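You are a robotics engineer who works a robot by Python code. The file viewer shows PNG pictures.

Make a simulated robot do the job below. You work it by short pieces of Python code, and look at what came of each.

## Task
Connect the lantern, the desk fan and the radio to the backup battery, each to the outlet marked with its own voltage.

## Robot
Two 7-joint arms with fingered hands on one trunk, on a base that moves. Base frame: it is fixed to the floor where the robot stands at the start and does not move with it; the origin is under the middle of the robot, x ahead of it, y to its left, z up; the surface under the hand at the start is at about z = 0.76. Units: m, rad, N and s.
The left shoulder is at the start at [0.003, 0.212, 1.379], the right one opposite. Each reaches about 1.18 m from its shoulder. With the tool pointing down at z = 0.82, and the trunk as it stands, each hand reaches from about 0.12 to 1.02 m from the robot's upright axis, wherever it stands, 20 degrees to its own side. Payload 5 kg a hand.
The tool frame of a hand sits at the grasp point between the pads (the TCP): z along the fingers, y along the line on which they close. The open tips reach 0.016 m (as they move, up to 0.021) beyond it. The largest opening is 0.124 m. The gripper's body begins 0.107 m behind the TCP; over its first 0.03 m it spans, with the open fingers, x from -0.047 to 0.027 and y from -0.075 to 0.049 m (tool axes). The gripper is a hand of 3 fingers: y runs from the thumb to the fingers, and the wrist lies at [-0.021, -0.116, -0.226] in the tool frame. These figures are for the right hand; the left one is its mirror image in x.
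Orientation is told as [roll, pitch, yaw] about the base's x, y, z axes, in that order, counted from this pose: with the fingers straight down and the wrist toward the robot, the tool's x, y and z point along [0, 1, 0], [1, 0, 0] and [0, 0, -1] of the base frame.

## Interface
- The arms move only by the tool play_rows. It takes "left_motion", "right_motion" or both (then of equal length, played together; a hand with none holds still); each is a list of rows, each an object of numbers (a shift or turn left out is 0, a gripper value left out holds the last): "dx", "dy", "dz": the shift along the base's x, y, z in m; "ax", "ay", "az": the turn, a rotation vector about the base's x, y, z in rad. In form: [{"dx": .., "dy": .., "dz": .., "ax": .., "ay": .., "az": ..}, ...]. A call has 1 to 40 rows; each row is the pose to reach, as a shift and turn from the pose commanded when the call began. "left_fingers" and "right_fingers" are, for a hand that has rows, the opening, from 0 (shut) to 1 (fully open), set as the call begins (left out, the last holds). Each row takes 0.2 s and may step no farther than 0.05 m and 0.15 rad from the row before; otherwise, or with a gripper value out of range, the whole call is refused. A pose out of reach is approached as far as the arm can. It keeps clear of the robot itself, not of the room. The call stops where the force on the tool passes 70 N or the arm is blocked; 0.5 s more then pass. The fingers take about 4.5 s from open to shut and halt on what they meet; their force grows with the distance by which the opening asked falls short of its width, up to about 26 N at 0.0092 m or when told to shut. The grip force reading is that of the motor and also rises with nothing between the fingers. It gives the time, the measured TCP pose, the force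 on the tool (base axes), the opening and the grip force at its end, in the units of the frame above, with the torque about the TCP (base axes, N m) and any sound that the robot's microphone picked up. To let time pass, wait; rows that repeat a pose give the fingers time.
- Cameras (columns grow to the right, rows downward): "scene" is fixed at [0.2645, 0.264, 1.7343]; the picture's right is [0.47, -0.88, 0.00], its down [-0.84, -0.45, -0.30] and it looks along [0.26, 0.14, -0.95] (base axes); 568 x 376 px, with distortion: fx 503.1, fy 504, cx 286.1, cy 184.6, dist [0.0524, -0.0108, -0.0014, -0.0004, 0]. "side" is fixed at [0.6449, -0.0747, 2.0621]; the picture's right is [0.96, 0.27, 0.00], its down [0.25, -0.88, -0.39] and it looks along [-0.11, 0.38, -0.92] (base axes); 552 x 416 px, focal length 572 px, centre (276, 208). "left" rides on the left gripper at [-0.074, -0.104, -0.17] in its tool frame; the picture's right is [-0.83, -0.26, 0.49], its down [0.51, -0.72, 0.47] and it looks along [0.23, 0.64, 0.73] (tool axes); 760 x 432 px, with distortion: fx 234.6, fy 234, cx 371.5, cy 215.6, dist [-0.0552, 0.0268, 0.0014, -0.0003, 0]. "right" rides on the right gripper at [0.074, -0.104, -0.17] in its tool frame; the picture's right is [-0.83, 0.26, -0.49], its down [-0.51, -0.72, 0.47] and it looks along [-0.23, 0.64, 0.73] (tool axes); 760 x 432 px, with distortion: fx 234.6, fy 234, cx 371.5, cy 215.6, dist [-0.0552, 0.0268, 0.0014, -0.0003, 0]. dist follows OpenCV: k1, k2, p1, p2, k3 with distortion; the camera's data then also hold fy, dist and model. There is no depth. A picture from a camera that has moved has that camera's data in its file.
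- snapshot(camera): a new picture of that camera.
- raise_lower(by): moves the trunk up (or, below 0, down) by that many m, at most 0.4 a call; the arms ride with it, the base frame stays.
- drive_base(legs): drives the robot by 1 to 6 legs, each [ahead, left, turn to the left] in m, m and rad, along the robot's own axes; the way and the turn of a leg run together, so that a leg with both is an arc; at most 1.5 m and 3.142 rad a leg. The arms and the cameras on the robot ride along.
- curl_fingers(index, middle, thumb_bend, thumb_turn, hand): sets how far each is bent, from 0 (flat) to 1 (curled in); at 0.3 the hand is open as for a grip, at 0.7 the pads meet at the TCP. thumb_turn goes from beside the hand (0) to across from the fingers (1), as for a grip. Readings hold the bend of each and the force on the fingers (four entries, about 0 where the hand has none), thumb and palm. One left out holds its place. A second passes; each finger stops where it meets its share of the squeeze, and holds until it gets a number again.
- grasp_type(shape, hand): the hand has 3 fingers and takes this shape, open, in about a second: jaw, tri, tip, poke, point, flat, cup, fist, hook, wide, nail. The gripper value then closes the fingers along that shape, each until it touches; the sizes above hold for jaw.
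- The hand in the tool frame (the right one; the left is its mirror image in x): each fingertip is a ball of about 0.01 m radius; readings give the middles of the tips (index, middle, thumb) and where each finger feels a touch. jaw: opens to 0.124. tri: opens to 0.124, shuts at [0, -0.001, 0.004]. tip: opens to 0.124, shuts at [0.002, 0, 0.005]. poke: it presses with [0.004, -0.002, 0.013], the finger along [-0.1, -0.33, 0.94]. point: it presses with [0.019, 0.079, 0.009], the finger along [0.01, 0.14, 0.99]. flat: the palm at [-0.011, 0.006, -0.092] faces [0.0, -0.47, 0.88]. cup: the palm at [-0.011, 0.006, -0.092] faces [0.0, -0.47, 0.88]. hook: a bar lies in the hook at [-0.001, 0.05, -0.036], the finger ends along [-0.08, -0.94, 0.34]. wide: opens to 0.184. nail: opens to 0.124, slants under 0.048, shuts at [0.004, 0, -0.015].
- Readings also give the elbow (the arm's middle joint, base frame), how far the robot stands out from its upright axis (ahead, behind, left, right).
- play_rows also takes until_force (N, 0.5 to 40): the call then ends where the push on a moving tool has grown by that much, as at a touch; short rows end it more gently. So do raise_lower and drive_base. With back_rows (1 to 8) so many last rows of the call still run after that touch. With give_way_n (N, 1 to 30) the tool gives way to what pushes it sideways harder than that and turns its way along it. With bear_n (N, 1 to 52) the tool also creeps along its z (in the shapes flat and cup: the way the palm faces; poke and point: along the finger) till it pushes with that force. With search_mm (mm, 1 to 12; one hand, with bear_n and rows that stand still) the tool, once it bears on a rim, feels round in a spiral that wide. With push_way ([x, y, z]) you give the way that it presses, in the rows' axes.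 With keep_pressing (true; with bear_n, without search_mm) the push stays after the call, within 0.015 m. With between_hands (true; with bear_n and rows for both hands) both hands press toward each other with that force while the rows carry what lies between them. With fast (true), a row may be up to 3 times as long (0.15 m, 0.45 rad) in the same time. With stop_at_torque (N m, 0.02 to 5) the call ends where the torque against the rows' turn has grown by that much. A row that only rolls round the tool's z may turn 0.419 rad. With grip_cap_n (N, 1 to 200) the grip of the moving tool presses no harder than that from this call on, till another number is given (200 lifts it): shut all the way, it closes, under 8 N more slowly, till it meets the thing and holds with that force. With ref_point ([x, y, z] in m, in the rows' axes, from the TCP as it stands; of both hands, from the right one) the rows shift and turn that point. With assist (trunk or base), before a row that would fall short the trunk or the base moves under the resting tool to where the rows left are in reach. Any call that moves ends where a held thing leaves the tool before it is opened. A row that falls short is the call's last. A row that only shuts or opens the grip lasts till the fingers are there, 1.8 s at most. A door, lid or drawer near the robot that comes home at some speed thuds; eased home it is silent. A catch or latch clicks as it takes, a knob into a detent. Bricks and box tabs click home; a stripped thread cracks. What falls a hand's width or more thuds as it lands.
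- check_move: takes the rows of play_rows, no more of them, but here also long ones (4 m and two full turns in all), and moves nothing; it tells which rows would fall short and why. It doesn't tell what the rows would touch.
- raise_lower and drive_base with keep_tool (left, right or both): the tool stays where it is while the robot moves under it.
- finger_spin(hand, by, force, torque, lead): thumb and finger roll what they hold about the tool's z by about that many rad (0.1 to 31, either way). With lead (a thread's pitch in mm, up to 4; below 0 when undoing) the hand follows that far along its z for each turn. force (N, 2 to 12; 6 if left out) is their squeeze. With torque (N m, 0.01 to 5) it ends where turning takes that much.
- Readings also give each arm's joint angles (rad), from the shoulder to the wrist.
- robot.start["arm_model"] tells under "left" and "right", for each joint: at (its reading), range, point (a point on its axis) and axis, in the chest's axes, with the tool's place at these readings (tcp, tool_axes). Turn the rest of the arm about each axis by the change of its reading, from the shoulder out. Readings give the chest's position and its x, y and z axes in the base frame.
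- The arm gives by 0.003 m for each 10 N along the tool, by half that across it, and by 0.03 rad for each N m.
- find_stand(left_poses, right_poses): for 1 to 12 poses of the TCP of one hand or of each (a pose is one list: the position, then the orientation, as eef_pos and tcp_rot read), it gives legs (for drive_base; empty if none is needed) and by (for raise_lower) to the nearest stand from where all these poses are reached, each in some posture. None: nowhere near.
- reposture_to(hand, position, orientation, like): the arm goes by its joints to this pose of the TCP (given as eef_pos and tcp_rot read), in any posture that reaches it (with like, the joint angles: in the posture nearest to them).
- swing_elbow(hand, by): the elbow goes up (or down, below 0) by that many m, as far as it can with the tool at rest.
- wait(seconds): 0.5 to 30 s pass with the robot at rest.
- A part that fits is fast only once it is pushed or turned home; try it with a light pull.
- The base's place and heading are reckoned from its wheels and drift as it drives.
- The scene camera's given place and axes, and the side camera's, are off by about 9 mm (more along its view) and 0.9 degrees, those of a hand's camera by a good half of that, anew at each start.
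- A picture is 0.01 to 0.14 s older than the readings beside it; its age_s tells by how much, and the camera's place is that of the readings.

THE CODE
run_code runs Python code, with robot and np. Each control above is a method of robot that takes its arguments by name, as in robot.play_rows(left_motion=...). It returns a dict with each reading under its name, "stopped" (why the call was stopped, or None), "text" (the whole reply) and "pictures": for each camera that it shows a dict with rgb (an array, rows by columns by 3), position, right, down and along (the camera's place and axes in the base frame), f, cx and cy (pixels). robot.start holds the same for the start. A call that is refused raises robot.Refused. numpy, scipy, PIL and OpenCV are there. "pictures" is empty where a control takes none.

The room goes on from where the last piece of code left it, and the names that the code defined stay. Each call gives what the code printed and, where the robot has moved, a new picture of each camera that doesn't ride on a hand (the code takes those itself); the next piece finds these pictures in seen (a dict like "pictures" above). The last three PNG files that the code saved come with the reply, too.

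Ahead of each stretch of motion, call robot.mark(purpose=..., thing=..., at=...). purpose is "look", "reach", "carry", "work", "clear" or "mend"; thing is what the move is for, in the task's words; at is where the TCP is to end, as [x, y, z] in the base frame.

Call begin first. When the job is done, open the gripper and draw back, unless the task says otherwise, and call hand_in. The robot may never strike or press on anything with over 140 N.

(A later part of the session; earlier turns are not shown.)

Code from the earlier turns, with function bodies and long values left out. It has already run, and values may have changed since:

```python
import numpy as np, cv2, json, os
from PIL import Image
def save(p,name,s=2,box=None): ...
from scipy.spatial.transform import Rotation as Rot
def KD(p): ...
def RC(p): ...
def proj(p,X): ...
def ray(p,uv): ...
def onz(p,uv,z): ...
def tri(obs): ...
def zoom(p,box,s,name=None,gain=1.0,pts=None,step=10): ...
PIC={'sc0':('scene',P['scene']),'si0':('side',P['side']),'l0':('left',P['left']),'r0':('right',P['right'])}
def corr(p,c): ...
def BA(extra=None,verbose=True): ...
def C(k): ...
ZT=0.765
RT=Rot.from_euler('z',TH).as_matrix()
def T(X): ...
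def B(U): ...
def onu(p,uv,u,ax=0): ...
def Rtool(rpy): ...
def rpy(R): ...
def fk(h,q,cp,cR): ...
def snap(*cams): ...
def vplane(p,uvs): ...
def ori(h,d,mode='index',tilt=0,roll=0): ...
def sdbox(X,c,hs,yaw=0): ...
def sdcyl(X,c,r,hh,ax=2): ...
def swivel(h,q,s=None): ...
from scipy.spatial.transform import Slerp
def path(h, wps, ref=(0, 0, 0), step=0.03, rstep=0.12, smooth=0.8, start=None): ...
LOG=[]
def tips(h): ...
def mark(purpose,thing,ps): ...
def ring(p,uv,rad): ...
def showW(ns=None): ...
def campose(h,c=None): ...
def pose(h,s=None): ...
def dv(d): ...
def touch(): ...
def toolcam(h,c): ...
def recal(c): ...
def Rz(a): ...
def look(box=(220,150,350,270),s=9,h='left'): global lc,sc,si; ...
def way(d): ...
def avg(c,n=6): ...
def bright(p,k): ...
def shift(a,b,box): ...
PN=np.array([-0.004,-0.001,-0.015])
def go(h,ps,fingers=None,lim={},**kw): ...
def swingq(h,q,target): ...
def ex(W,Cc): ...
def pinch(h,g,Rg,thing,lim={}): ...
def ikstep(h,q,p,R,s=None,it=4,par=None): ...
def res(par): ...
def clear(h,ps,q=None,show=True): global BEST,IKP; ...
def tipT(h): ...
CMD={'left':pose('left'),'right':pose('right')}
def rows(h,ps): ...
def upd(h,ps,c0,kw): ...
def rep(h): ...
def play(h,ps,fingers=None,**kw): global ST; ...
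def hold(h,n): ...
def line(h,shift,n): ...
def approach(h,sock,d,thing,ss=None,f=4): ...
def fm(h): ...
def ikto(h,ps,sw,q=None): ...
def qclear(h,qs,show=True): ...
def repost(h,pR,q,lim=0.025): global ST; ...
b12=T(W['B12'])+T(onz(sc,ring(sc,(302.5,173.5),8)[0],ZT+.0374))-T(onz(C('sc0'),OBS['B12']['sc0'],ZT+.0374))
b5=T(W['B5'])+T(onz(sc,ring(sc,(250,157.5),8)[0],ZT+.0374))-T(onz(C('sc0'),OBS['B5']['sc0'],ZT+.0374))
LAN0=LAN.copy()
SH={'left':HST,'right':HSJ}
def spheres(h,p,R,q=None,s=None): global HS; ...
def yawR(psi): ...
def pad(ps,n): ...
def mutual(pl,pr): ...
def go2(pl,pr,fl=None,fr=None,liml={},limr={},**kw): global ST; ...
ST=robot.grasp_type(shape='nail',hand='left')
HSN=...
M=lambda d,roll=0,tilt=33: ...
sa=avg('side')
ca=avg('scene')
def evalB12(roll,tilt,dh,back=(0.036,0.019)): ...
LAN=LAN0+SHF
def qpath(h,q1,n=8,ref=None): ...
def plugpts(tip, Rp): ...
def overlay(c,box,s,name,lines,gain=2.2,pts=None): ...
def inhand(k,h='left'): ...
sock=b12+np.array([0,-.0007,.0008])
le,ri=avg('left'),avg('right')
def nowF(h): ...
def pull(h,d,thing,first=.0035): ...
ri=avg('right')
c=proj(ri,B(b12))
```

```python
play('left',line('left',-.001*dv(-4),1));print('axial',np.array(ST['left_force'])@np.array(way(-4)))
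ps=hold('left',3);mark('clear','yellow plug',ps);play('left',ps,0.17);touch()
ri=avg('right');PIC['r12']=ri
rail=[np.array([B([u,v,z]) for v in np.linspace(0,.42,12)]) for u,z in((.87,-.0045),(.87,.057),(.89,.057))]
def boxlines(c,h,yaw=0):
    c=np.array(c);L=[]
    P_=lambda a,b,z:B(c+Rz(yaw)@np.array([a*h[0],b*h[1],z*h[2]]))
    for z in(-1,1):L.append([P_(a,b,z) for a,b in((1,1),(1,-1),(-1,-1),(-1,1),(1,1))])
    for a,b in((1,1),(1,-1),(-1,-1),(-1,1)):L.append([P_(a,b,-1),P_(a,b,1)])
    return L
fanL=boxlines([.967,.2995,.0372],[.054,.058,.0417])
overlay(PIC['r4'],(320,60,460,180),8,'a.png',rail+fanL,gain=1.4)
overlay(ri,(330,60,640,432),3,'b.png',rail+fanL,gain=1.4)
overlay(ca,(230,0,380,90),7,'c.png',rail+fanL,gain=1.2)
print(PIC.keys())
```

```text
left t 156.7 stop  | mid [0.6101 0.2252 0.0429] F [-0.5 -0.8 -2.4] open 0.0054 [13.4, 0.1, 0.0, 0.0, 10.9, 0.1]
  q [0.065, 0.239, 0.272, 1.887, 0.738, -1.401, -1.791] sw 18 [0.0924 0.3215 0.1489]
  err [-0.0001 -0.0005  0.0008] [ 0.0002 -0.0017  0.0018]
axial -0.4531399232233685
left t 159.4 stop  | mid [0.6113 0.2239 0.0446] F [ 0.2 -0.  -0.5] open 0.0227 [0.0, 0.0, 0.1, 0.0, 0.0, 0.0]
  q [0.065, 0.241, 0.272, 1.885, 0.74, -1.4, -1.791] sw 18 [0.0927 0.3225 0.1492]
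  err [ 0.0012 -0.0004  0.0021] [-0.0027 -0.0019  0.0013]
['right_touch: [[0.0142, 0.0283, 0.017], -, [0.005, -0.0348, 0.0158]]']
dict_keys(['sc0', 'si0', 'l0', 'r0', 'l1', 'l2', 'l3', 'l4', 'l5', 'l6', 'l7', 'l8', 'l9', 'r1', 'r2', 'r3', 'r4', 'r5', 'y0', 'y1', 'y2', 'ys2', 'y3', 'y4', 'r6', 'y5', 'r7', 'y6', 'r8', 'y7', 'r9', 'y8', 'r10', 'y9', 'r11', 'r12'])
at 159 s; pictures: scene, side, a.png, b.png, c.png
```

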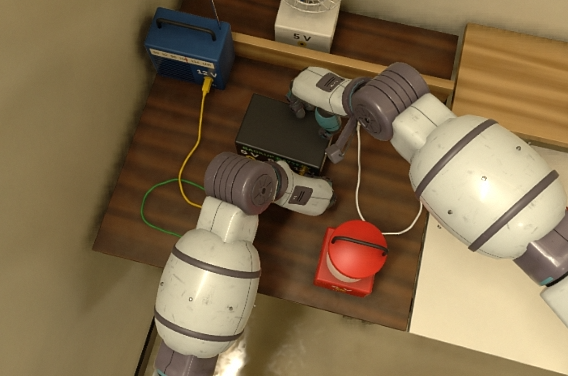

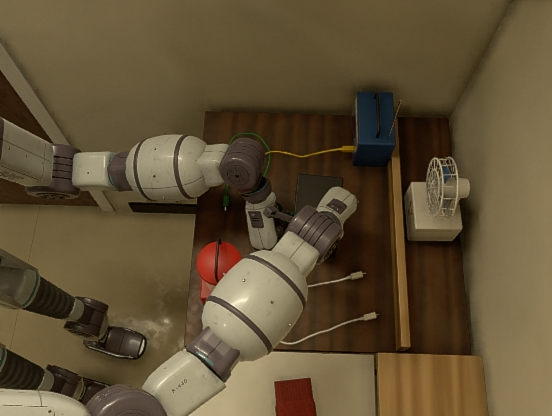

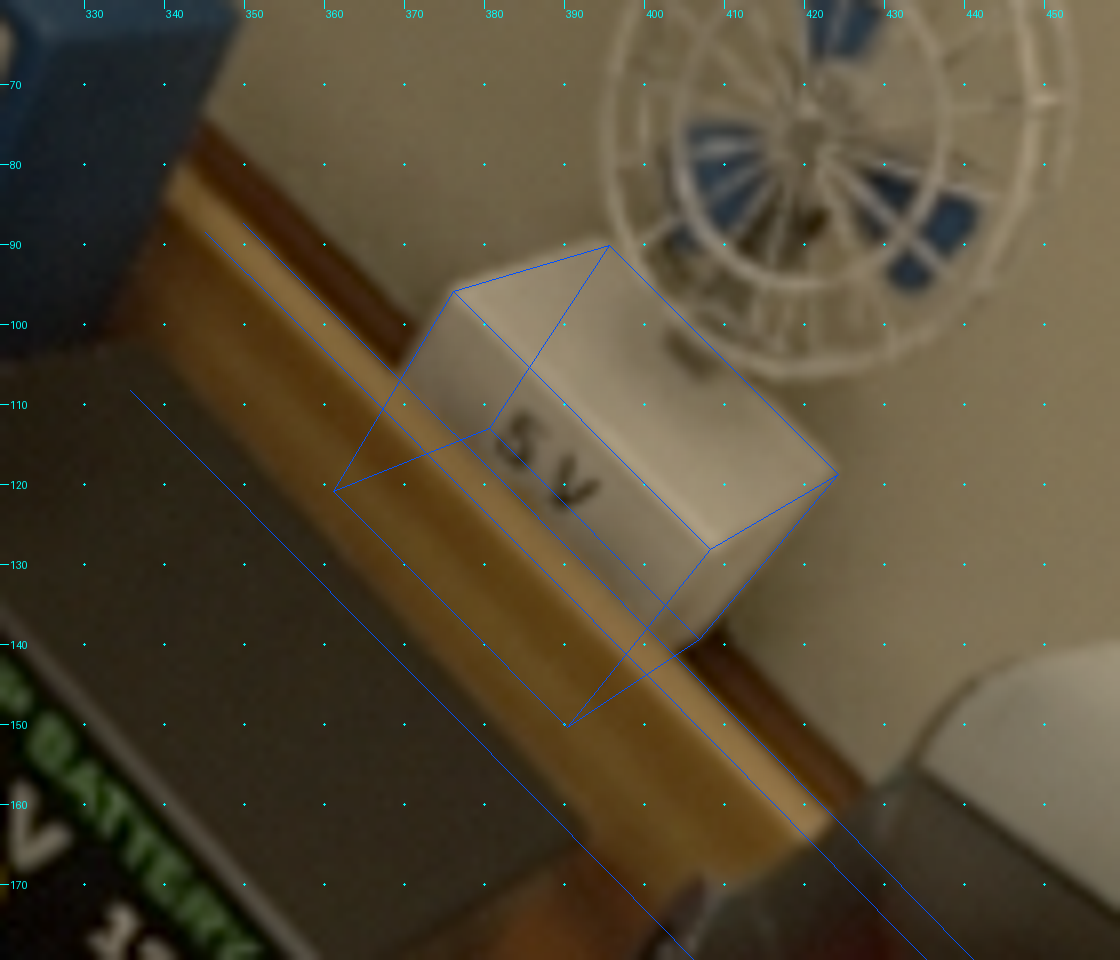

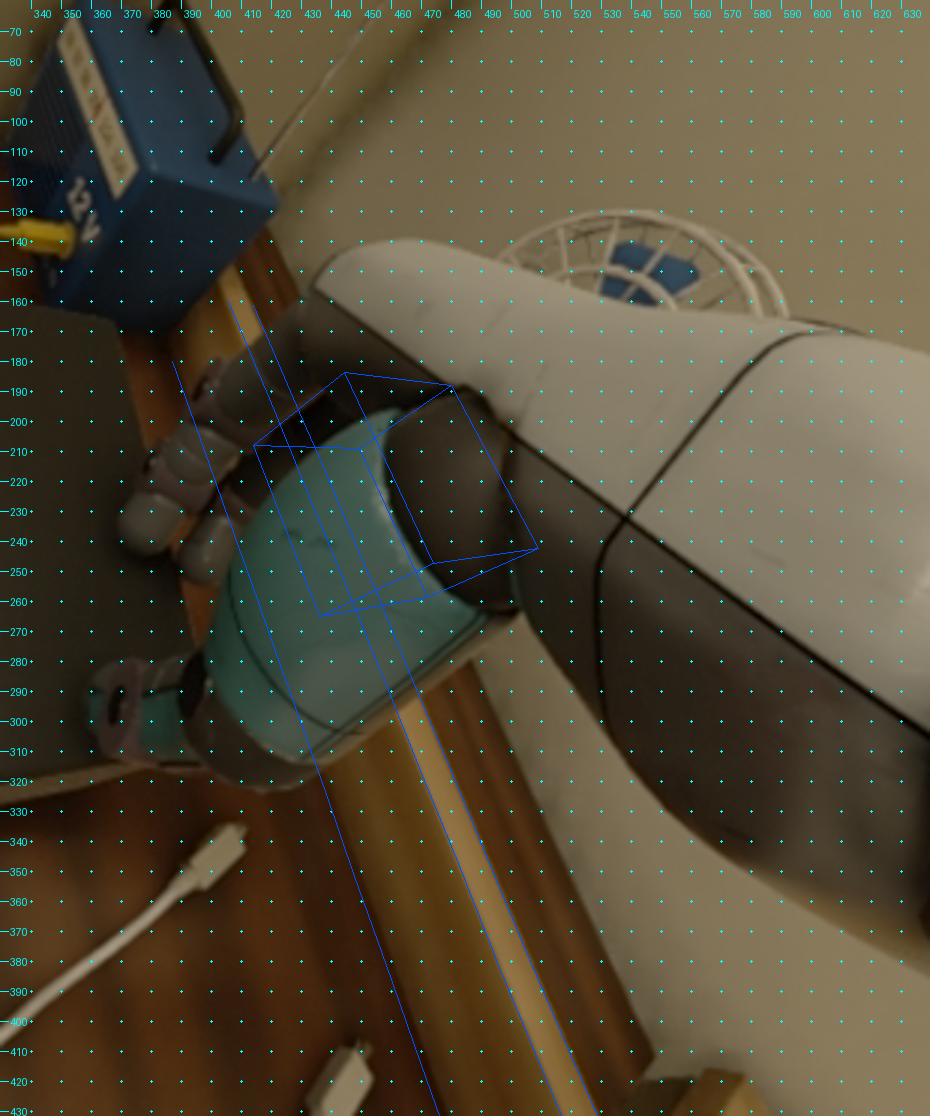

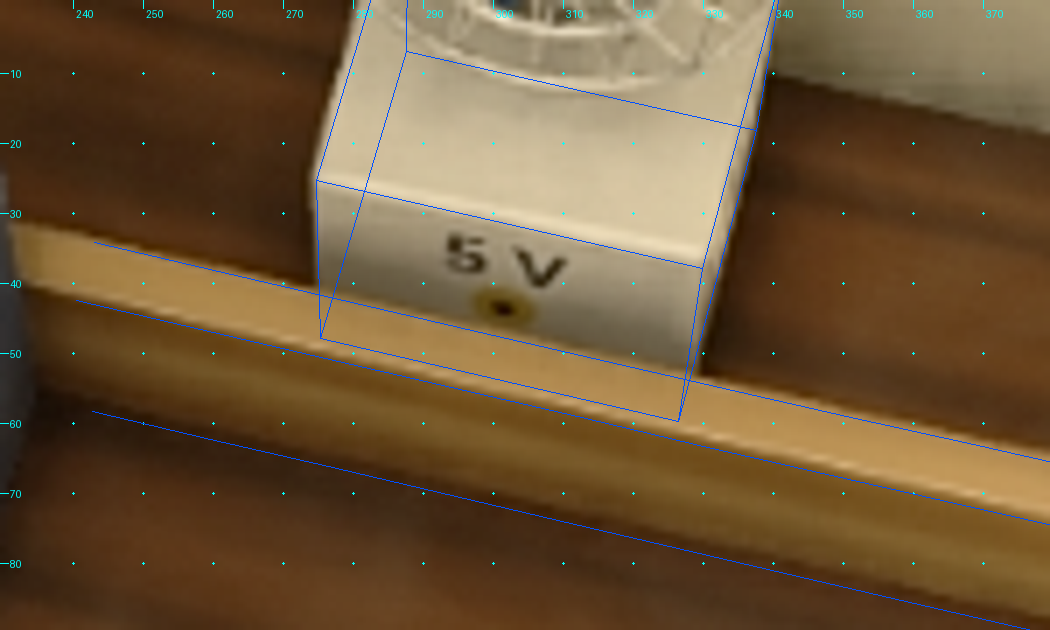

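```python
le=avg('left');PIC['y10']=le
ims=[]
for k in('r10','r11','r12'):
    c=proj(PIC[k],B(b12));ims.append(np.array(zoom(PIC[k],(245,280,295,320),10,None,gain=2.2)))
Image.fromarray(np.hstack(ims)).save('a.png')
zoom(le,(330,225,450,350),9,'b.png',gain=2.4)
print(ST['text'][-900:]);print(LOG[-2][3]['text'][-300:])
```

```text
t_force: [1.8, 0.0, 17.3]
right_mean force: [1.48, -0.08, 17.94]
right_still pressing with: 18
right_moment: [-0.1, 0.12, 0.07]
right_opening: 0.0372
right_finger_force: 0.0
right_shape: jaw
right_bend: [0.58, 0.58, 0.57, 1.0]
right_finger forces: [6.8, 0.0, 0.1, 0.1, 10.6, 0.0]
right_fingertips: [[0.0091, 0.0284, 0.0053], [-0.0145, 0.0281, 0.0053], [-0.0001, -0.0294, 0.0037]]
right_touch: [[0.0142, 0.0283, 0.017], -, [0.005, -0.0348, 0.0158]]
right_joint angles: [1.223, -0.129, -1.494, 1.054, 1.11, -0.81, -0.019]
right_elbow: [0.4231, -0.1143, 1.1652]
left joints allow a turn about the tool's z of: [0.873, -0.524]
trunk travel left (down, up): [-0.562, 0.001]
robot x, y, heading: [0.0009, -0.0005, 0.005]
stands out: [0.689, 0.26, 0.504, 0.287]
chest position: [-0.0169, -0.0002, 1.3799]
chest axes: [[0.9926, 0.0001, -0.1212], [0.0, 1.0, 0.0008], [0.1212, -0.0007, 0.9926]]
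stops so far: 1
's z of: [0.873, -0.524]
trunk travel left (down, up): [-0.562, 0.001]
robot x, y, heading: [0.0009, -0.0005, 0.005]
stands out: [0.689, 0.26, 0.504, 0.287]
chest position: [-0.0167, -0.0005, 1.3798]
chest axes: [[0.9926, 0.0, -0.1216], [0.0001, 1.0, 0.001], [0.1216, -0.001, 0.9926]]
stops so far: 1
at 159 s; pictures: a.png, b.png
```

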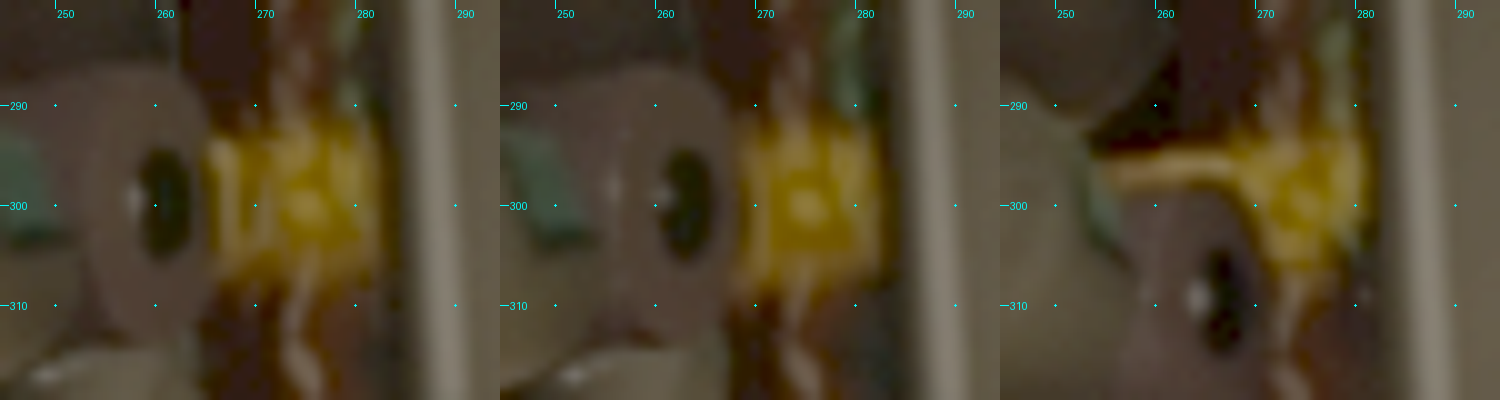

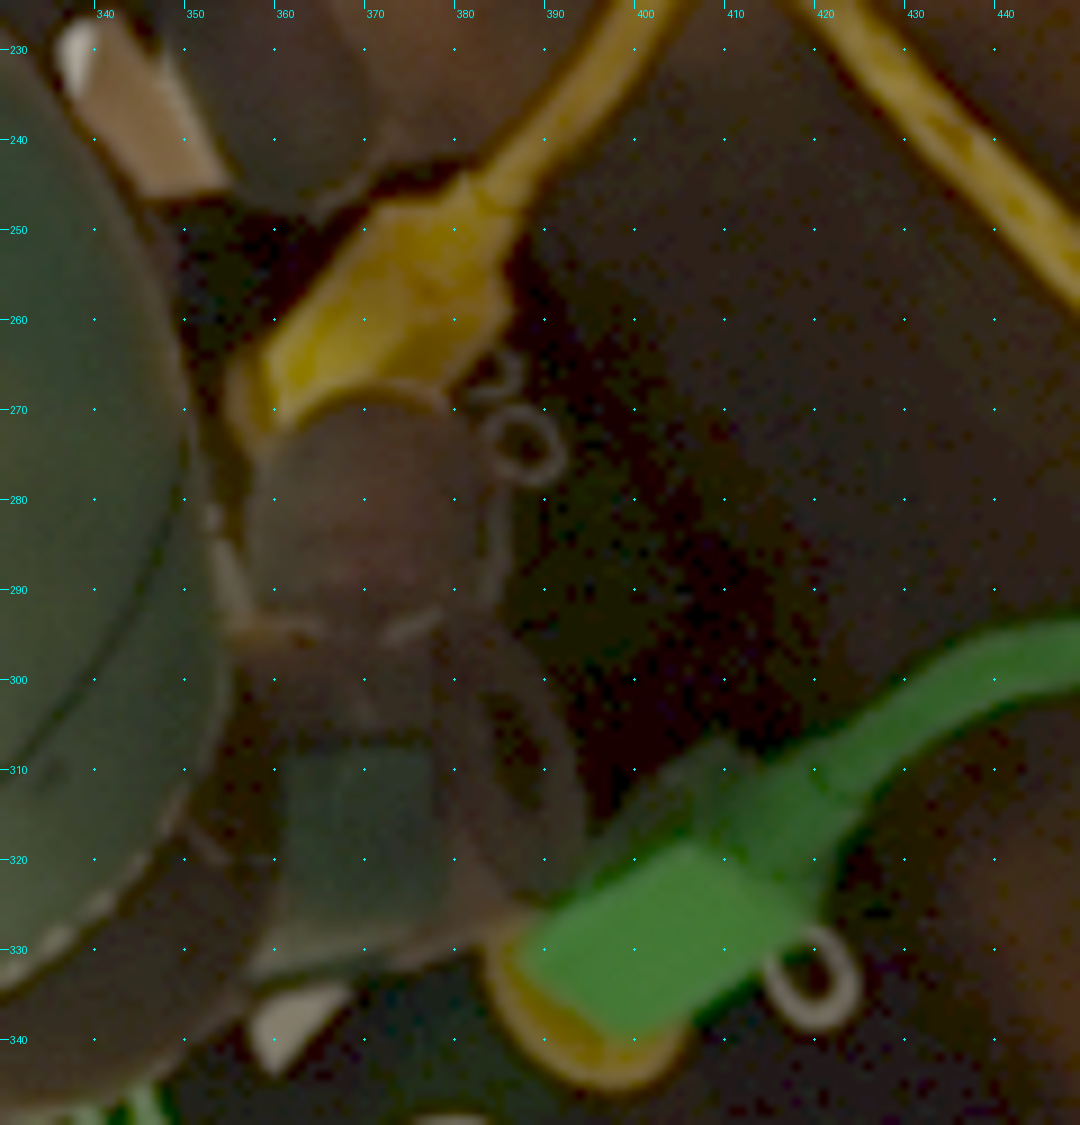

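```python
print([ (j['range']) for j in (robot.start['arm_model']['left']['joints'] if isinstance(robot.start['arm_model']['left'],dict) and 'joints' in robot.start['arm_model']['left'] else [])])
I=lambda d,roll=0,tilt=10:ori('left',d,'index',tilt=tilt,roll=roll)
qL0=np.array([-0.141,0.363,0.312,2.065,-0.188,-1.312,0.033]);qR0=np.array([0.92,0.106,-1.307,1.895,0.333,-1.506,0.888])
def chain(h,q0,p,R,sw,n=12):
    cp=np.array(ST['chest position']);cR=np.array(ST['chest axes']).T
    _,_,pa,Ra=fk(h,q0,cp,cR);S=Slerp([0,1],Rot.from_matrix([Ra,R]))
    return ikto(h,[(pa+(p-pa)*t,S(t).as_matrix()) for t in np.linspace(0,1,n)[1:]],sw,q0)
def pair(ql,qr):
    cp=np.array(ST['chest position']);cR=np.array(ST['chest axes']).T
    N,X,r=spheres('left',*fk('left',ql,cp,cR)[2:],ql);No,Xo,ro=spheres('right',*fk('right',qr,cp,cR)[2:],qr)
    D=np.linalg.norm(X[:,None]-Xo[None],axis=2)-ro-r[:,None];j,k=np.unravel_index(D.argmin(),D.shape);return round(float(D[j,k]),3),N[j],No[k]
keepLAN=LAN.copy();LAN=LAN0+[-.026,-.026,0]
QR={psi:chain('right',qR0,B(LAN+[0,0,.182]),yawR(psi),55) for psi in(20,50,75,100,120)}
for psi in QR:print(psi,QR[psi].round(2))
for tilt in(12,22,30):
  for roll in(0,25,45,60):
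    R=I(0,roll,tilt);ql=chain('left',qL0,B(LAN+[-.05-.017,0,.04])-R@PN,R,25)
    b=qclear('left',[ql],False)
    print(tilt,roll,ql.round(2),b['lan'][:2],b['table'][:2],[(psi,)+pair(ql,QR[psi]) for psi in(50,75,100)])
LAN=keepLAN
```

```text
[]
20 [ 0.96  0.19 -1.37  1.99  0.37 -1.5   0.96]
50 [ 0.97  0.25 -1.3   1.94  0.68 -1.25  0.39]
75 [ 0.99  0.24 -1.26  1.84  1.03 -1.19 -0.16]
100 [ 1.03  0.19 -1.24  1.7   1.33 -1.29 -0.68]
120 [ 1.07  0.12 -1.24  1.57  1.49 -1.44 -1.04]
12 0 [ 0.07  0.39 -0.58  2.1  -0.33 -2.19  2.31] (0.006, 'tip') (0.031, 'itip') [(50, 0.02, 'camarm', 'tip'), (75, 0.014, 'cam', 'tip'), (100, 0.026, 'cam', 'tip')]
12 25 [-0.1   0.38 -0.29  2.23  0.02 -1.89  2.31] (0.005, 'cam') (0.025, 'itip') [(50, -0.018, 'cam', 'tmcp'), (75, -0.009, 'cam', 'tb'), (100, 0.003, 'cam', 'tb')]
12 45 [-0.22  0.32 -0.04  2.24  0.33 -1.65  2.19] (0.005, 'cam') (0.009, 'ipip') [(50, 0.024, 'cam', 'imcp'), (75, 0.008, 'cam', 'ipip'), (100, -0.012, 'cam', 'ipip')]
12 60 [-0.28  0.24  0.13  2.19  0.6  -1.52  2.04] (0.006, 'tip') (-0.006, 'ipip') [(50, 0.043, 'cam', 'ipip'), (75, 0.018, 'cam', 'ipip'), (100, 0.007, 'cam', 'ipip')]
22 0 [ 0.03  0.41 -0.63  2.12 -0.44 -2.09  2.43] (0.007, 'itip') (0.031, 'itip') [(50, 0.029, 'cam', 'tip'), (75, 0.029, 'cam', 'tip'), (100, 0.051, 'cam', 'tip')]
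22 25 [-0.16  0.4  -0.34  2.25 -0.11 -1.76  2.45] (0.007, 'itip') (0.022, 'mpip') [(50, -0.008, 'cam', 'tmcp'), (75, 0.011, 'cam', 'tb'), (100, 0.029, 'cam', 'tb')]
22 45 [-0.29  0.32 -0.08  2.27  0.21 -1.5   2.34] (0.007, 'itip') (0.008, 'ipip') [(50, 0.047, 'cam', 'tb'), (75, 0.037, 'cam', 'ipip'), (100, 0.012, 'cam', 'ipip')]
22 60 [-0.35  0.22  0.1   2.23  0.49 -1.36  2.17] (0.007, 'itip') (-0.007, 'ipip') [(50, 0.071, 'cam', 'ipip'), (75, 0.045, 'cam', 'ipip'), (100, 0.026, 'cam', 'ipip')]
30 0 [ 0.01  0.44 -0.68  2.12 -0.53 -2.02  2.54] (0.007, 'itip') (0.031, 'ttip') [(50, 0.039, 'cam', 'tip'), (75, 0.048, 'cam', 'tip'), (100, 0.073, 'cam', 'tip')]
30 25 [-0.19  0.43 -0.39  2.25 -0.23 -1.67  2.59] (0.007, 'itip') (0.018, 'mpip') [(50, 0.013, 'cam', 'tmcp'), (75, 0.034, 'cam', 'tb'), (100, 0.052, 'cam', 'tb')]
30 45 [-0.33  0.33 -0.13  2.28  0.08 -1.38  2.48] (0.007, 'itip') (0.006, 'mpip') [(50, 0.058, 'cam', 'tb'), (75, 0.062, 'cam', 'imcp'), (100, 0.036, 'cam', 'ipip')]
30 60 [-0.4   0.24  0.05  2.25  0.38 -1.22  2.32] (0.007, 'itip') (-0.008, 'ipip') [(50, 0.083, 'tmcp', 'ttip'), (75, 0.068, 'cam', 'ipip'), (100, 0.046, 'cam', 'ipip')]
at 159 s; pictures: none, as the robot has not moved
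```

```python
print(str(robot.start['arm_model']['left'])[:1500])
for c,uv in ((PIC['r12'],(547.5,410)),(PIC['r12'],(485.5,279.5)),(ca,(340,10)),(ca,(379,18)),(PIC['r4'],(345.5,74.5)),(PIC['r4'],(427,157)),(sa,(450.5,150)),(sa,(461,260))):
    print(T(onz(c,uv,ZT-.0045)))
def enh(p,box,s,name):
    a=p.get('f32',p['rgb']).astype(np.float32).mean(2);a=cv2.GaussianBlur(a,(0,0),.8)
    sub=a[box[1]:box[3],box[0]:box[2]];lo,hi=np.percentile(sub,[3,97])
    b=np.clip((a-lo)/(hi-lo),0,1)*255;return zoom(np.dstack([b]*3).astype(np.uint8),box,s,name)
enh(sa,(420,0,530,140),8,'a.png');enh(PIC['r12'],(390,0,560,170),6,'b.png');enh(PIC['r4'],(290,0,400,110),8,'c.png')
```

```text
{'at': [-0.02705, 0.66846, 0.72414, 2.21901, 0.93637, -1.71042, -0.04067], 'range': [[-1.15192, 2.96706], [-0.40143, 2.56563], [-2.56563, 2.56563], [0.03491, 2.51327], [-2.86234, 2.86234], [-2.00713, 2.00713], [-3.00197, 3.00197]], 'point': [[0.02, 0.1279, 0.0], [0.02, 0.2117, 0.0], [0.0169, 0.3007, -0.1126], [0.0371, 0.5269, -0.3613], [0.1404, 0.5616, -0.2644], [0.3262, 0.5737, -0.0288], [0.3642, 0.5737, -0.0685]], 'axis': [[0.0, -1.0, 0.0], [0.9996, 0.0, -0.0271], [0.0213, -0.6198, 0.7844], [0.6496, -0.5878, -0.4821], [-0.6187, -0.0402, -0.7846], [0.0292, -0.9992, 0.0282], [-0.6913, 0.0001, 0.7225]], 'slides': [False, False, False, False, False, False, False], 'tcp': [0.4676, 0.5523, -0.2391], 'tool_axes': [[0.0001, 1.0, -0.0001], [0.9931, -0.0001, 0.1173], [0.1173, -0.0001, -0.9931]]}
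[ 1.0402 -0.0234 -0.0045]
[ 1.0346  0.1959 -0.0045]
[ 1.0429  0.2408 -0.0045]
[ 1.0444  0.1514 -0.0045]
[ 1.0366  0.5286 -0.0045]
[ 1.033   0.1596 -0.0045]
[ 1.0424  0.4945 -0.0045]
[ 1.0429  0.1951 -0.0045]
at 159 s; pictures: a.png, b.png, c.png
```

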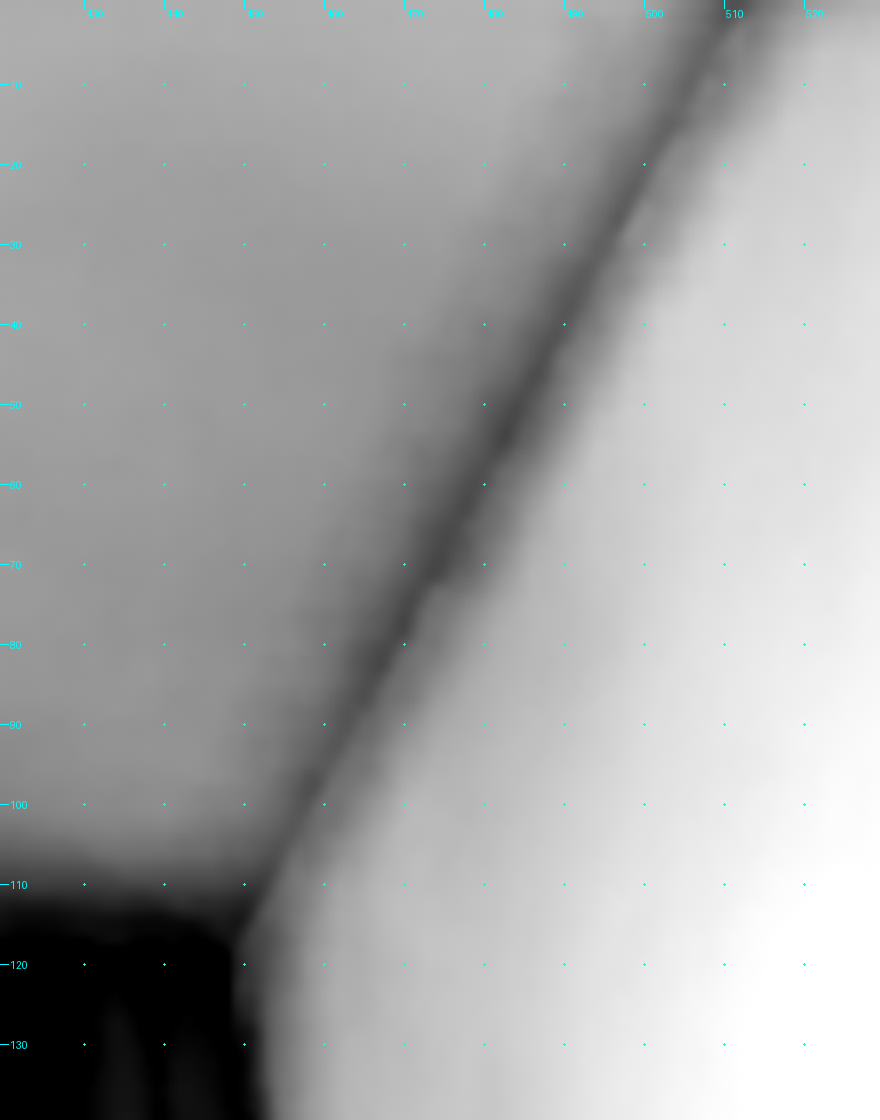

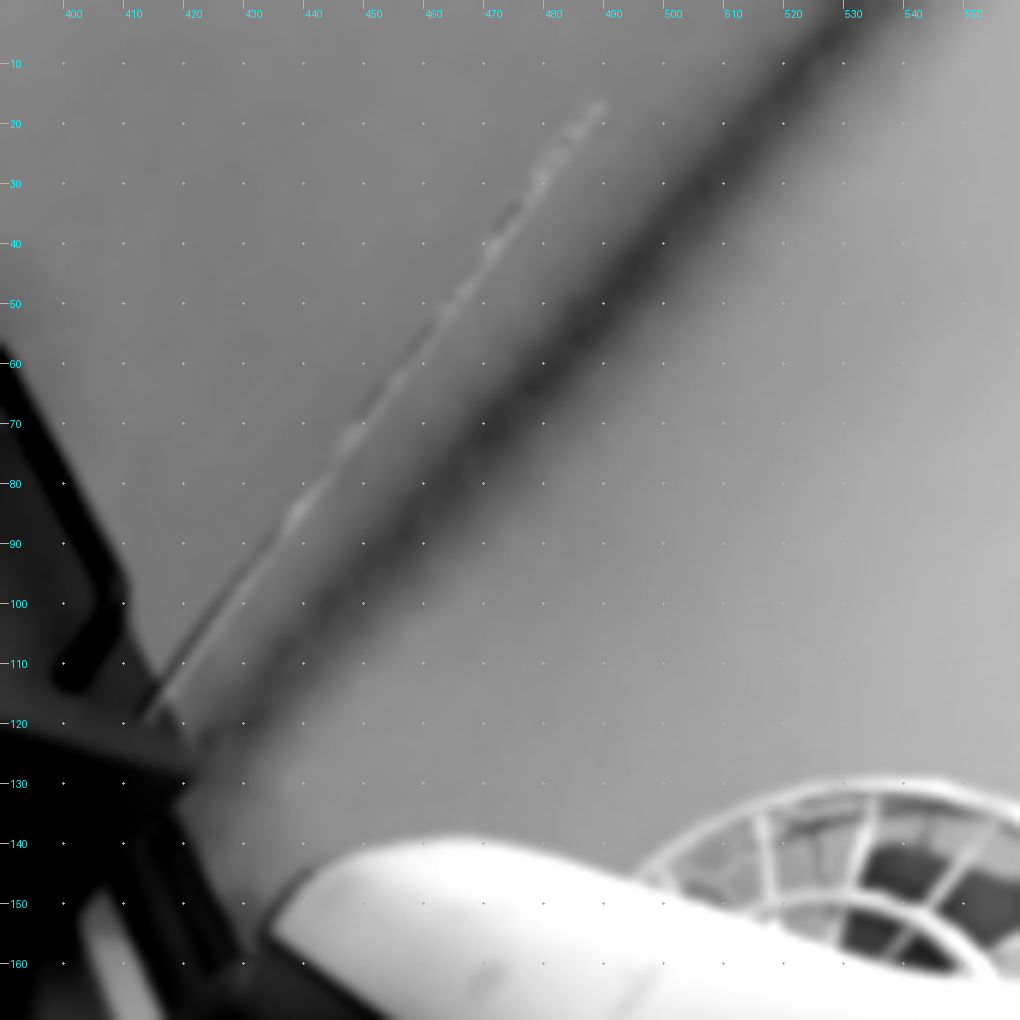

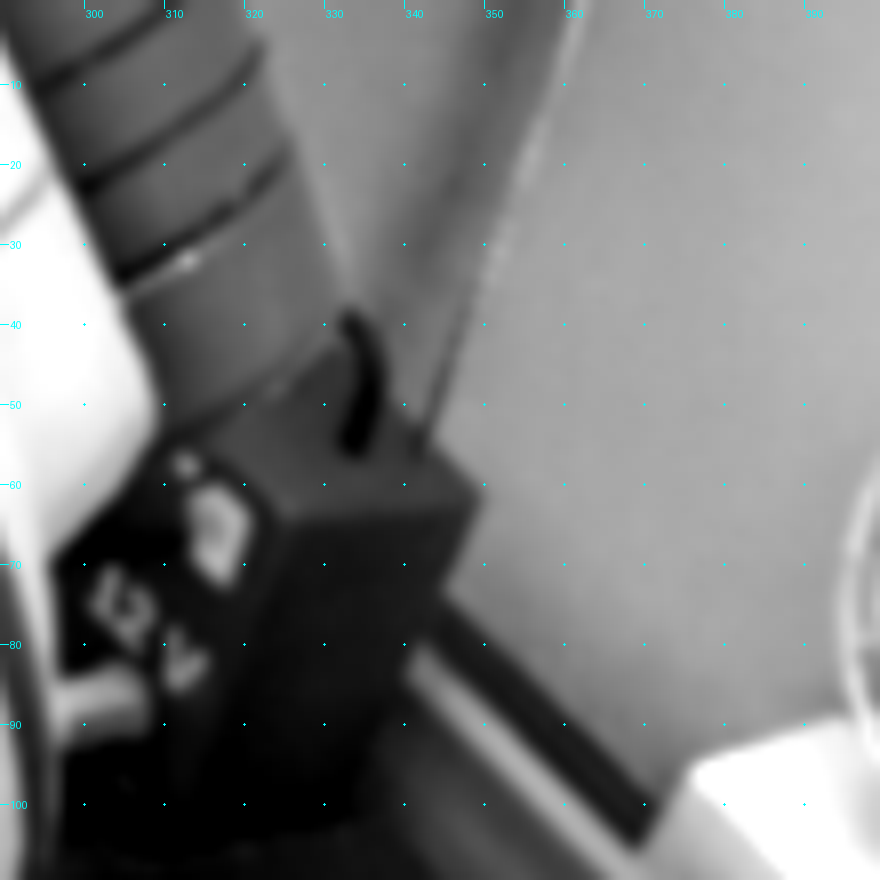

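```python
A=[];bb=[]
for c,uvs in ((sa,[(499.3,21),(481,56),(459,97)]),(PIC['r12'],[(506.5,30),(488.5,52),(457,88)]),(PIC['r4'],[(346.3,22),(352.5,5)])):
    for uv in uvs:
        o,d=ray(c,uv);o=T(o);d=d@RT;n=np.array([-d[1],d[0]]);n/=np.linalg.norm(n);A.append(n);bb.append(n@o[:2])
        print(o.round(3),'u at v=.60:',(o[0]+d[0]*(.6-o[1])/d[1]).round(4),'slope',(d[0]/d[1]).round(2))
x=np.linalg.lstsq(np.array(A),np.array(bb),rcond=None)[0];print(x,np.array(A)@x-bb)
for k in PIC:
    if k[0] in 'lr':
        c=PIC[k];uv=proj(c,B([1.05,.6,.25]));o=T(c['position'])
        if 0<uv[0]<760 and 0<uv[1]<432 and (B([1.05,.6,.25])-c['position'])@c['along']>0:print(k,uv,o)
```

```text
[ 0.606 -0.234  1.309] u at v=.60: 1.0473 slope 0.53
[ 0.606 -0.234  1.309] u at v=.60: 1.0481 slope 0.53
[ 0.606 -0.234  1.309] u at v=.60: 1.0478 slope 0.53
[0.591 0.186 0.283] u at v=.60: 1.0443 slope 1.1
[0.591 0.186 0.283] u at v=.60: 1.0465 slope 1.1
[0.591 0.186 0.283] u at v=.60: 1.046 slope 1.1
[0.356 0.145 0.359] u at v=.60: 1.0477 slope 1.52
[0.356 0.145 0.359] u at v=.60: 1.0469 slope 1.52
[1.0483 0.6015] [-0.0001  0.0005  0.0003 -0.0016 -0.0001 -0.0004  0.001   0.0005]
Traceback (most recent call last):
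  File "code98", line 9, in <module>
    c=PIC[k];uv=proj(c,B([1.05,.6,.25]));o=T(c['position'])
                ~~~~^^^^^^^^^^^^^^^^^^^^
  File "code3", line 12, in proj
    X=np.atleast_2d(np.array(X,float)); K,D=KD(p)
                                            ~~^^^
  File "code3", line 6, in KD
    K=np.array([[p['f'],0,p['cx']],[0,p.get('fy',p['f']),p['cy']],[0,0,1.]])
                 ~^^^^^
TypeError: tuple indices must be integers or slices, not str
at 159 s; pictures: none, as the robot has not moved
```

```python
sa2=avg('side');ca2=avg('scene')
zoom(sa2,(0,150,260,416),4,'a.png',gain=1.8)
zoom(ca2,(60,220,568,376),3,'b.png',gain=1.6)
print(robot.start['stands out'] if 'stands out' in robot.start else robot.start.keys())
for uv in((174,342),(130,335)):
    for z in (0.05,.15,.3):print(uv,z,T(onz(sa2,uv,z)))
zoom(PIC['r4'],(0,0,760,432),2,'c.png',gain=1.6)
```

```text
[0.791, 0.26, 0.643, 0.434]
(174, 342) 0.05 [ 0.2491  0.0903 -0.715 ]
(174, 342) 0.15 [ 0.2667  0.0743 -0.615 ]
(174, 342) 0.3 [ 0.2932  0.0503 -0.465 ]
(130, 335) 0.05 [ 0.0925  0.1089 -0.715 ]
(130, 335) 0.15 [ 0.1179  0.092  -0.615 ]
(130, 335) 0.3 [ 0.1559  0.0666 -0.465 ]
at 159 s; pictures: a.png, b.png, c.png
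```

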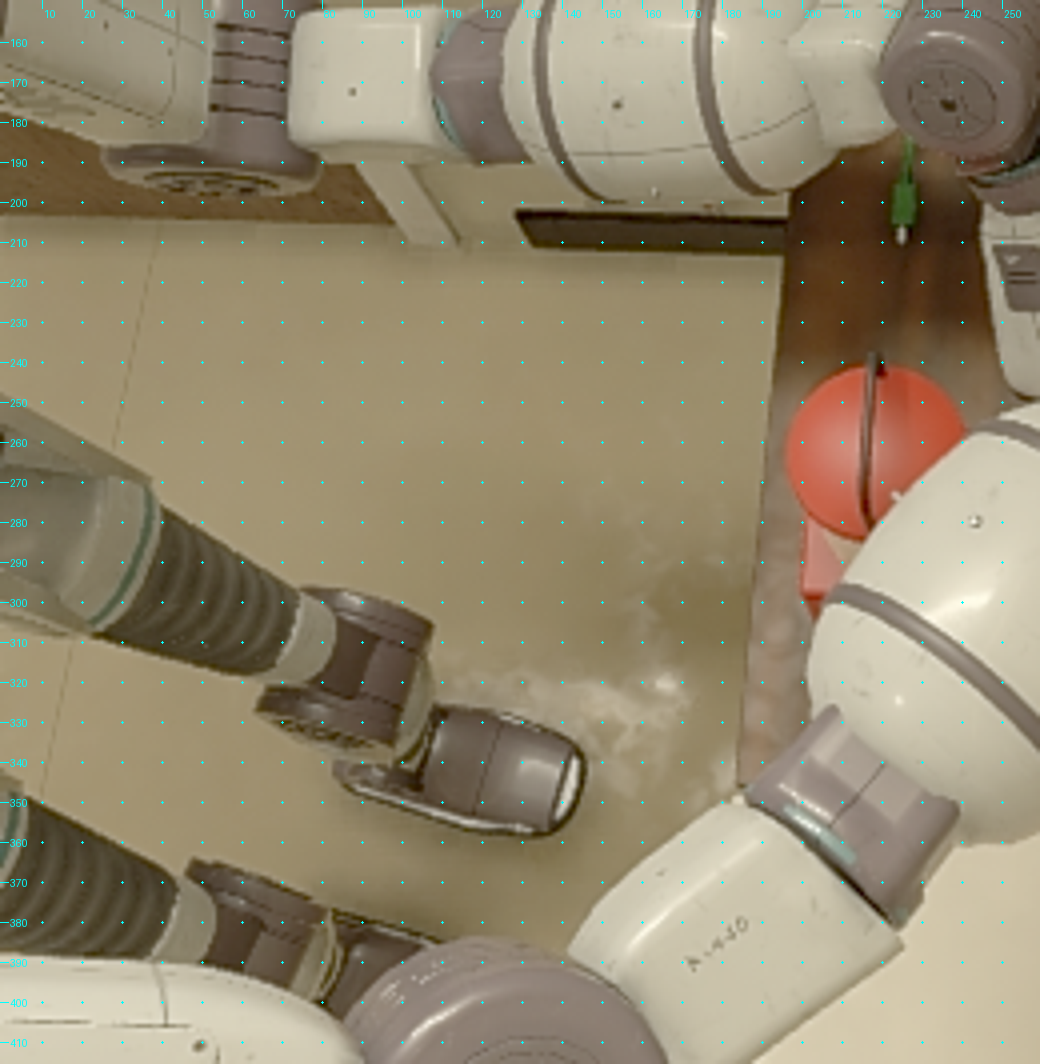

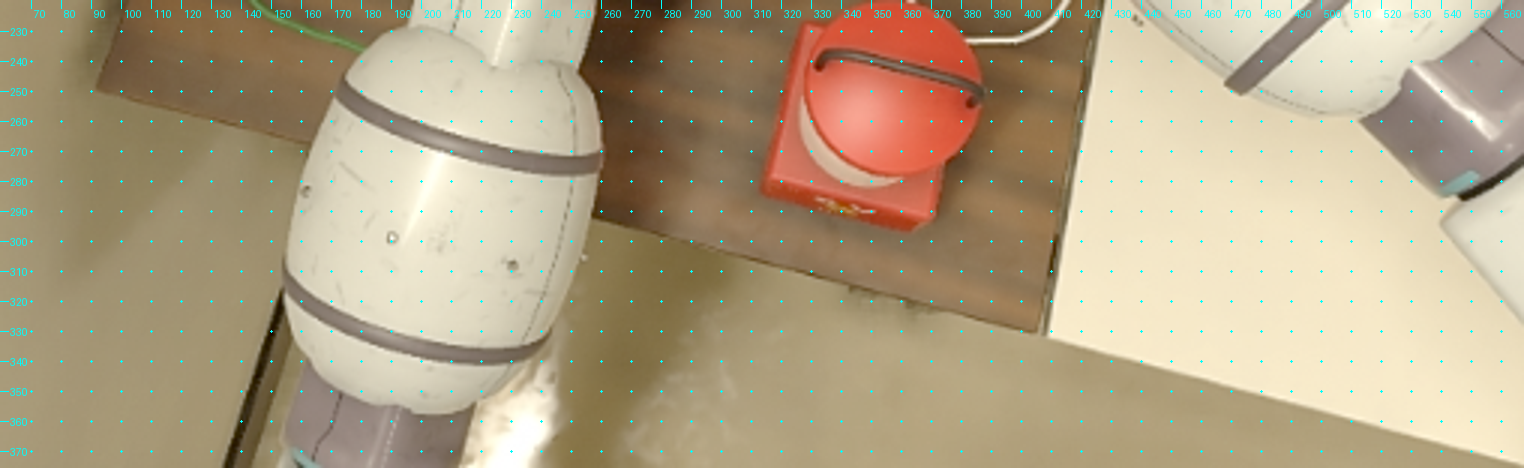

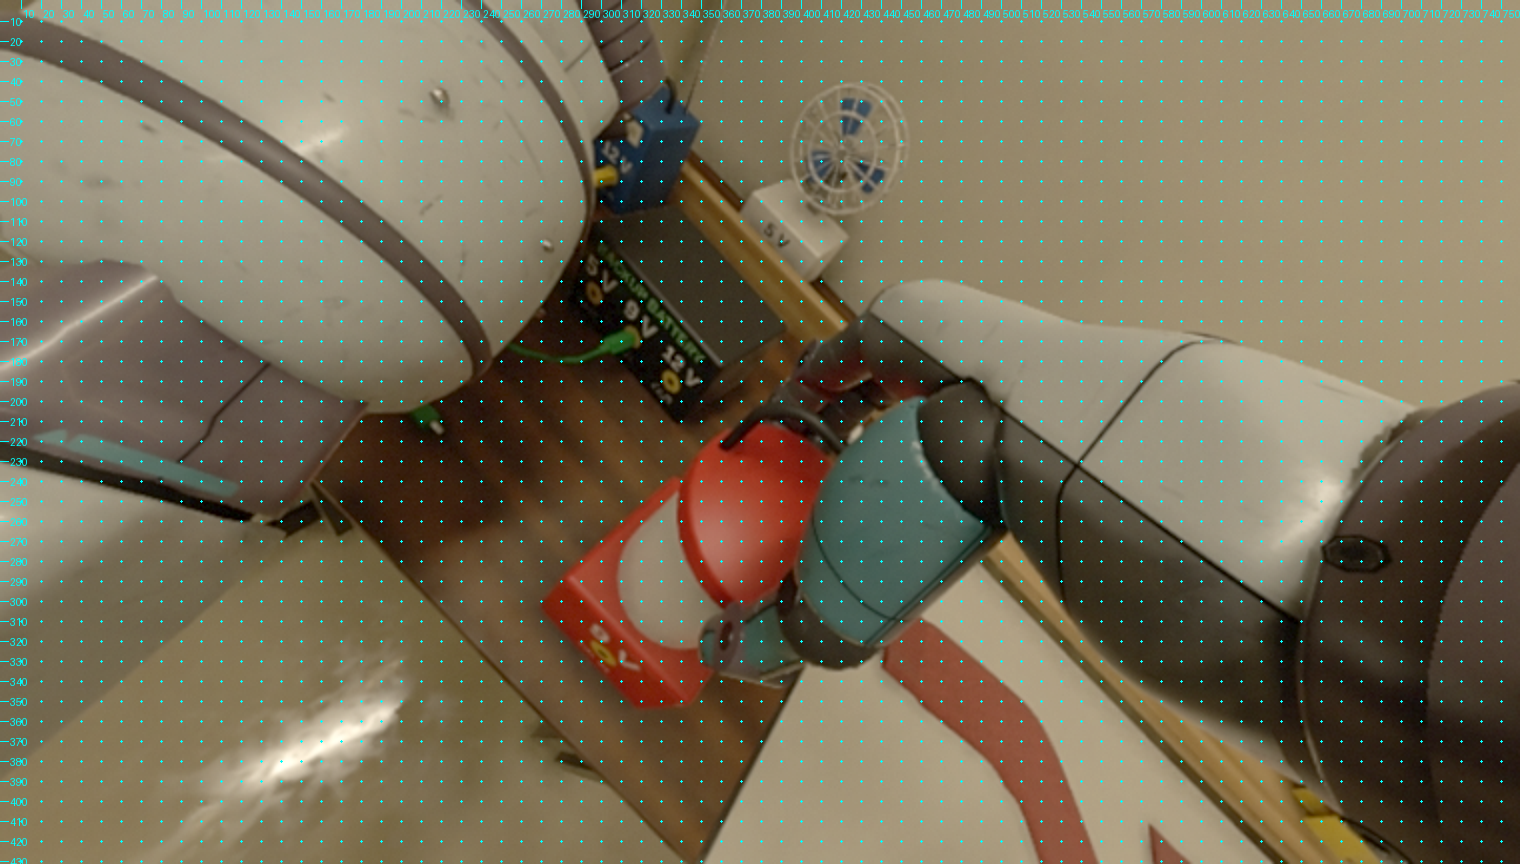

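```python
from contextlib import contextmanager
@contextmanager
def virt(du,dvv,yaw,dz=0,lan=None,sh=None):
    global ST,LAN,SH
    k=(ST,LAN,SH);s=dict(ST);x,y,hd=ST['robot x, y, heading'];o=np.array([x,y,0])
    s['chest position']=list(o+Rz(yaw)@(np.array(ST['chest position'])-o)+RT@np.array([du,dvv,dz]));s['chest axes']=(np.array(ST['chest axes'])@Rz(yaw).T).tolist();ST=s
    if lan is not None:LAN=LAN0+np.r_[lan,0]
    if sh:SH=sh
    try: yield
    finally: ST,LAN,SH=k
PNR=PN*[-1,1,1]
W1=np.array([.7896,.1479,.006]);W2=np.array([.8181,.0514,.006])
def ev(name,h,pt,R,sws,ref=None):
    ref=(PN if h=='left' else PNR) if ref is None else ref
    for sw in sws:
        q=chain(h,qL0 if h=='left' else qR0,B(pt)-R@ref,R,sw);b=qclear(h,[q],False)
        e=np.linalg.norm(fk(h,q,np.array(ST['chest position']),np.array(ST['chest axes']).T)[2]-(B(pt)-R@ref))
        print(name,sw,q.round(2),'e%.3f'%e,{k:v[:2] for k,v in b.items() if v[0]<.06 and k not in('table','other')})
for stand in [(.16,0,14),(.16,-.03,0)]:
  print(stand)
  with virt(*stand,lan=(-.02,-.02),sh={'left':HSN,'right':HSN}):
    ev('R W1 idx','right',W1-.004*dv(16),ori('right',16,'index',4),(50,80))
    ev('R W2 idx','right',W2-.004*dv(16),ori('right',16,'index',8),(50,80))
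    ev('R fan','right',[.962,.215,.041],ori('right',90,'index',6),(50,))
    ev('L cage0','left',[.952,.30,.215],yawR(0),(20,),np.zeros(3))
    ev('L cage90','left',[.962,.285,.215],yawR(90),(20,45),np.zeros(3))
    ev('L W2 mid','left',W2-.006*dv(16),M(16,0,42),(30,50))
    ev('L W1 idx','left',W1-.004*dv(16),I(16,0,14),(60,90,110))
    ev('L B5 mid','left',b5-.02*dv(-4)+[0,0,.004],M(-4,0,42),(0,15))
    ev('L B5 idx','left',b5-.02*dv(-4)+[0,0,.004],I(-4,25,14),(15,))
```

```text
(0.16, 0, 14)
R W1 idx 50 [ 0.91 -0.09 -1.3   1.1   0.24 -1.91  2.37] e0.000 {'bat': (0.006, 'palm2'), 'lan': (0.021, 'fore0.3'), 'rail': (0.056, 'ipip')}
R W1 idx 80 [ 1.17 -0.07 -1.74  1.1   0.75 -1.77  2.63] e0.000 {'bat': (0.006, 'palm2'), 'rail': (0.056, 'ipip')}
R W2 idx 50 [ 0.85  0.09 -1.22  1.28  0.15 -1.87  2.32] e0.000 {'rail': (0.03, 'ipip')}
R W2 idx 80 [ 1.15  0.13 -1.69  1.28  0.64 -1.74  2.63] e0.000 {'rail': (0.03, 'ipip')}
R fan 50 [ 1.02 -0.08 -1.15  0.88  0.27 -0.99  1.07] e0.000 {'back': (0.009, 'ipip'), 'rail': (0.014, 'tip'), 'fan': (0.008, 'tip')}
L cage0 20 [ 0.69  0.32 -0.12  1.57  0.31 -1.45  0.11] e0.000 {'back': (0.02, 'ipip'), 'fan': (-0.025, 'itip')}
L cage90 20 [ 0.93  0.15 -0.33  1.21 -0.34 -2.03  1.55] e0.000 {'back': (-0.021, 'cam'), 'lan': (0.042, 'elbow'), 'fan': (-0.025, 'itip')}
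L cage90 45 [ 1.05  0.35 -0.72  1.21  0.14 -2.06  1.83] e0.000 {'back': (-0.021, 'cam'), 'fan': (-0.025, 'itip')}
L W2 mid 30 [ 0.32  0.34 -0.56  1.68  0.39 -0.73 -0.97] e0.000 {'bat': (0.043, 'fore0.7'), 'lan': (-0.028, 'fore0.5'), 'rail': (0.031, 'mpip')}
L W2 mid 50 [ 0.5   0.53 -0.88  1.68  0.3  -0.64 -0.58] e0.000 {'bat': (0.045, 'fore0.8'), 'lan': (0.001, 'fore0.5'), 'rail': (0.031, 'mpip')}
L W1 idx 60 [ 0.84  0.38 -1.2   1.45  0.38 -2.    2.82] e0.000 {'bat': (0.002, 'mpip'), 'lan': (0.011, 'fore0.2')}
L W1 idx 90 [ 1.21  0.41 -1.76  1.45  0.87 -1.79  3.13] e0.000 {'bat': (0.002, 'mpip')}
L W1 idx 110 [ 1.43  0.33 -2.11  1.45  1.14 -1.58  3.26] e0.000 {'bat': (0.002, 'mpip')}
L B5 mid 0 [ 0.03 -0.06  0.62  1.94 -2.19  1.7   0.83] e0.000 {'bat': (0.007, 'mpip'), 'plug9': (0.005, 'idip')}
L B5 mid 15 [-0.07  0.12  0.47  1.94 -2.05  1.51  0.94] e0.000 {'bat': (0.007, 'mpip'), 'plug9': (0.005, 'idip')}
L B5 idx 15 [-0.05  0.17  0.14  2.1   0.01 -1.72  1.54] e0.000 {'bat': (0.013, 'tip'), 'plug9': (0.016, 'tip')}
(0.16, -0.03, 0)
R W1 idx 50 [ 0.92 -0.39 -1.45  0.84  0.24 -1.79  2.31] e0.000 {'bat': (0.006, 'palm2'), 'lan': (0.008, 'fore0.3'), 'rail': (0.056, 'ipip')}
R W1 idx 80 [ 1.14 -0.4  -1.85  0.84  0.75 -1.68  2.51] e0.000 {'bat': (0.006, 'palm2'), 'lan': (0.049, 'fore0.3'), 'rail': (0.056, 'ipip')}
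R W2 idx 50 [ 0.91 -0.18 -1.38  1.06  0.16 -1.77  2.28] e0.000 {'rail': (0.03, 'ipip')}
R W2 idx 80 [ 1.16 -0.19 -1.8   1.06  0.65 -1.67  2.53] e0.000 {'rail': (0.03, 'ipip')}
R fan 50 [ 1.08 -0.49 -1.27  0.41  0.36 -0.77  0.95] e0.000 {'back': (0.009, 'ipip'), 'rail': (0.014, 'tip'), 'fan': (0.008, 'tip')}
L cage0 20 [ 0.49  0.46  0.22  1.7   0.35 -1.5   0.07] e0.000 {'back': (0.02, 'ipip'), 'fan': (-0.025, 'itip')}
L cage90 20 [ 0.76  0.36 -0.08  1.41 -0.36 -2.09  1.48] e0.000 {'back': (-0.021, 'cam'), 'lan': (0.023, 'elbow'), 'fan': (-0.025, 'itip')}
L cage90 45 [ 0.84  0.62 -0.46  1.41  0.14 -2.12  1.81] e0.000 {'back': (-0.021, 'cam'), 'fan': (-0.025, 'itip')}
L W2 mid 30 [ 0.09  0.39 -0.21  1.81  0.41 -0.74 -1.03] e0.000 {'bat': (0.044, 'fore0.8'), 'lan': (-0.033, 'fore0.5'), 'rail': (0.031, 'mpip')}
L W2 mid 50 [ 0.19  0.64 -0.5   1.81  0.29 -0.64 -0.61] e0.000 {'bat': (0.045, 'fore0.8'), 'lan': (-0.001, 'fore0.5'), 'rail': (0.031, 'mpip')}
L W1 idx 60 [ 0.63  0.62 -0.93  1.62  0.36 -2.04  2.85] e0.000 {'bat': (0.002, 'mpip'), 'lan': (0.017, 'fore0.2')}
L W1 idx 90 [ 1.07  0.73 -1.59  1.62  0.83 -1.82  3.19] e0.000 {'bat': (0.002, 'mpip')}
L W1 idx 110 [ 1.39  0.67 -2.05  1.62  1.09 -1.6   3.34] e0.000 {'bat': (0.002, 'mpip')}
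L B5 mid 0 [ 0.05 -0.11  1.02  1.97 -2.17  1.82  0.74] e0.000 {'bat': (0.007, 'mpip'), 'plug9': (0.005, 'idip')}
L B5 mid 15 [-0.12  0.01  0.85  1.97 -2.02  1.62  0.85] e0.000 {'bat': (0.007, 'mpip'), 'plug9': (0.005, 'idip')}
L B5 idx 15 [-0.16  0.05  0.52  2.16  0.03 -1.68  1.41] e0.000 {'bat': (0.013, 'tip'), 'plug9': (0.016, 'tip')}
at 159 s; pictures: none, as the robot has not moved
```

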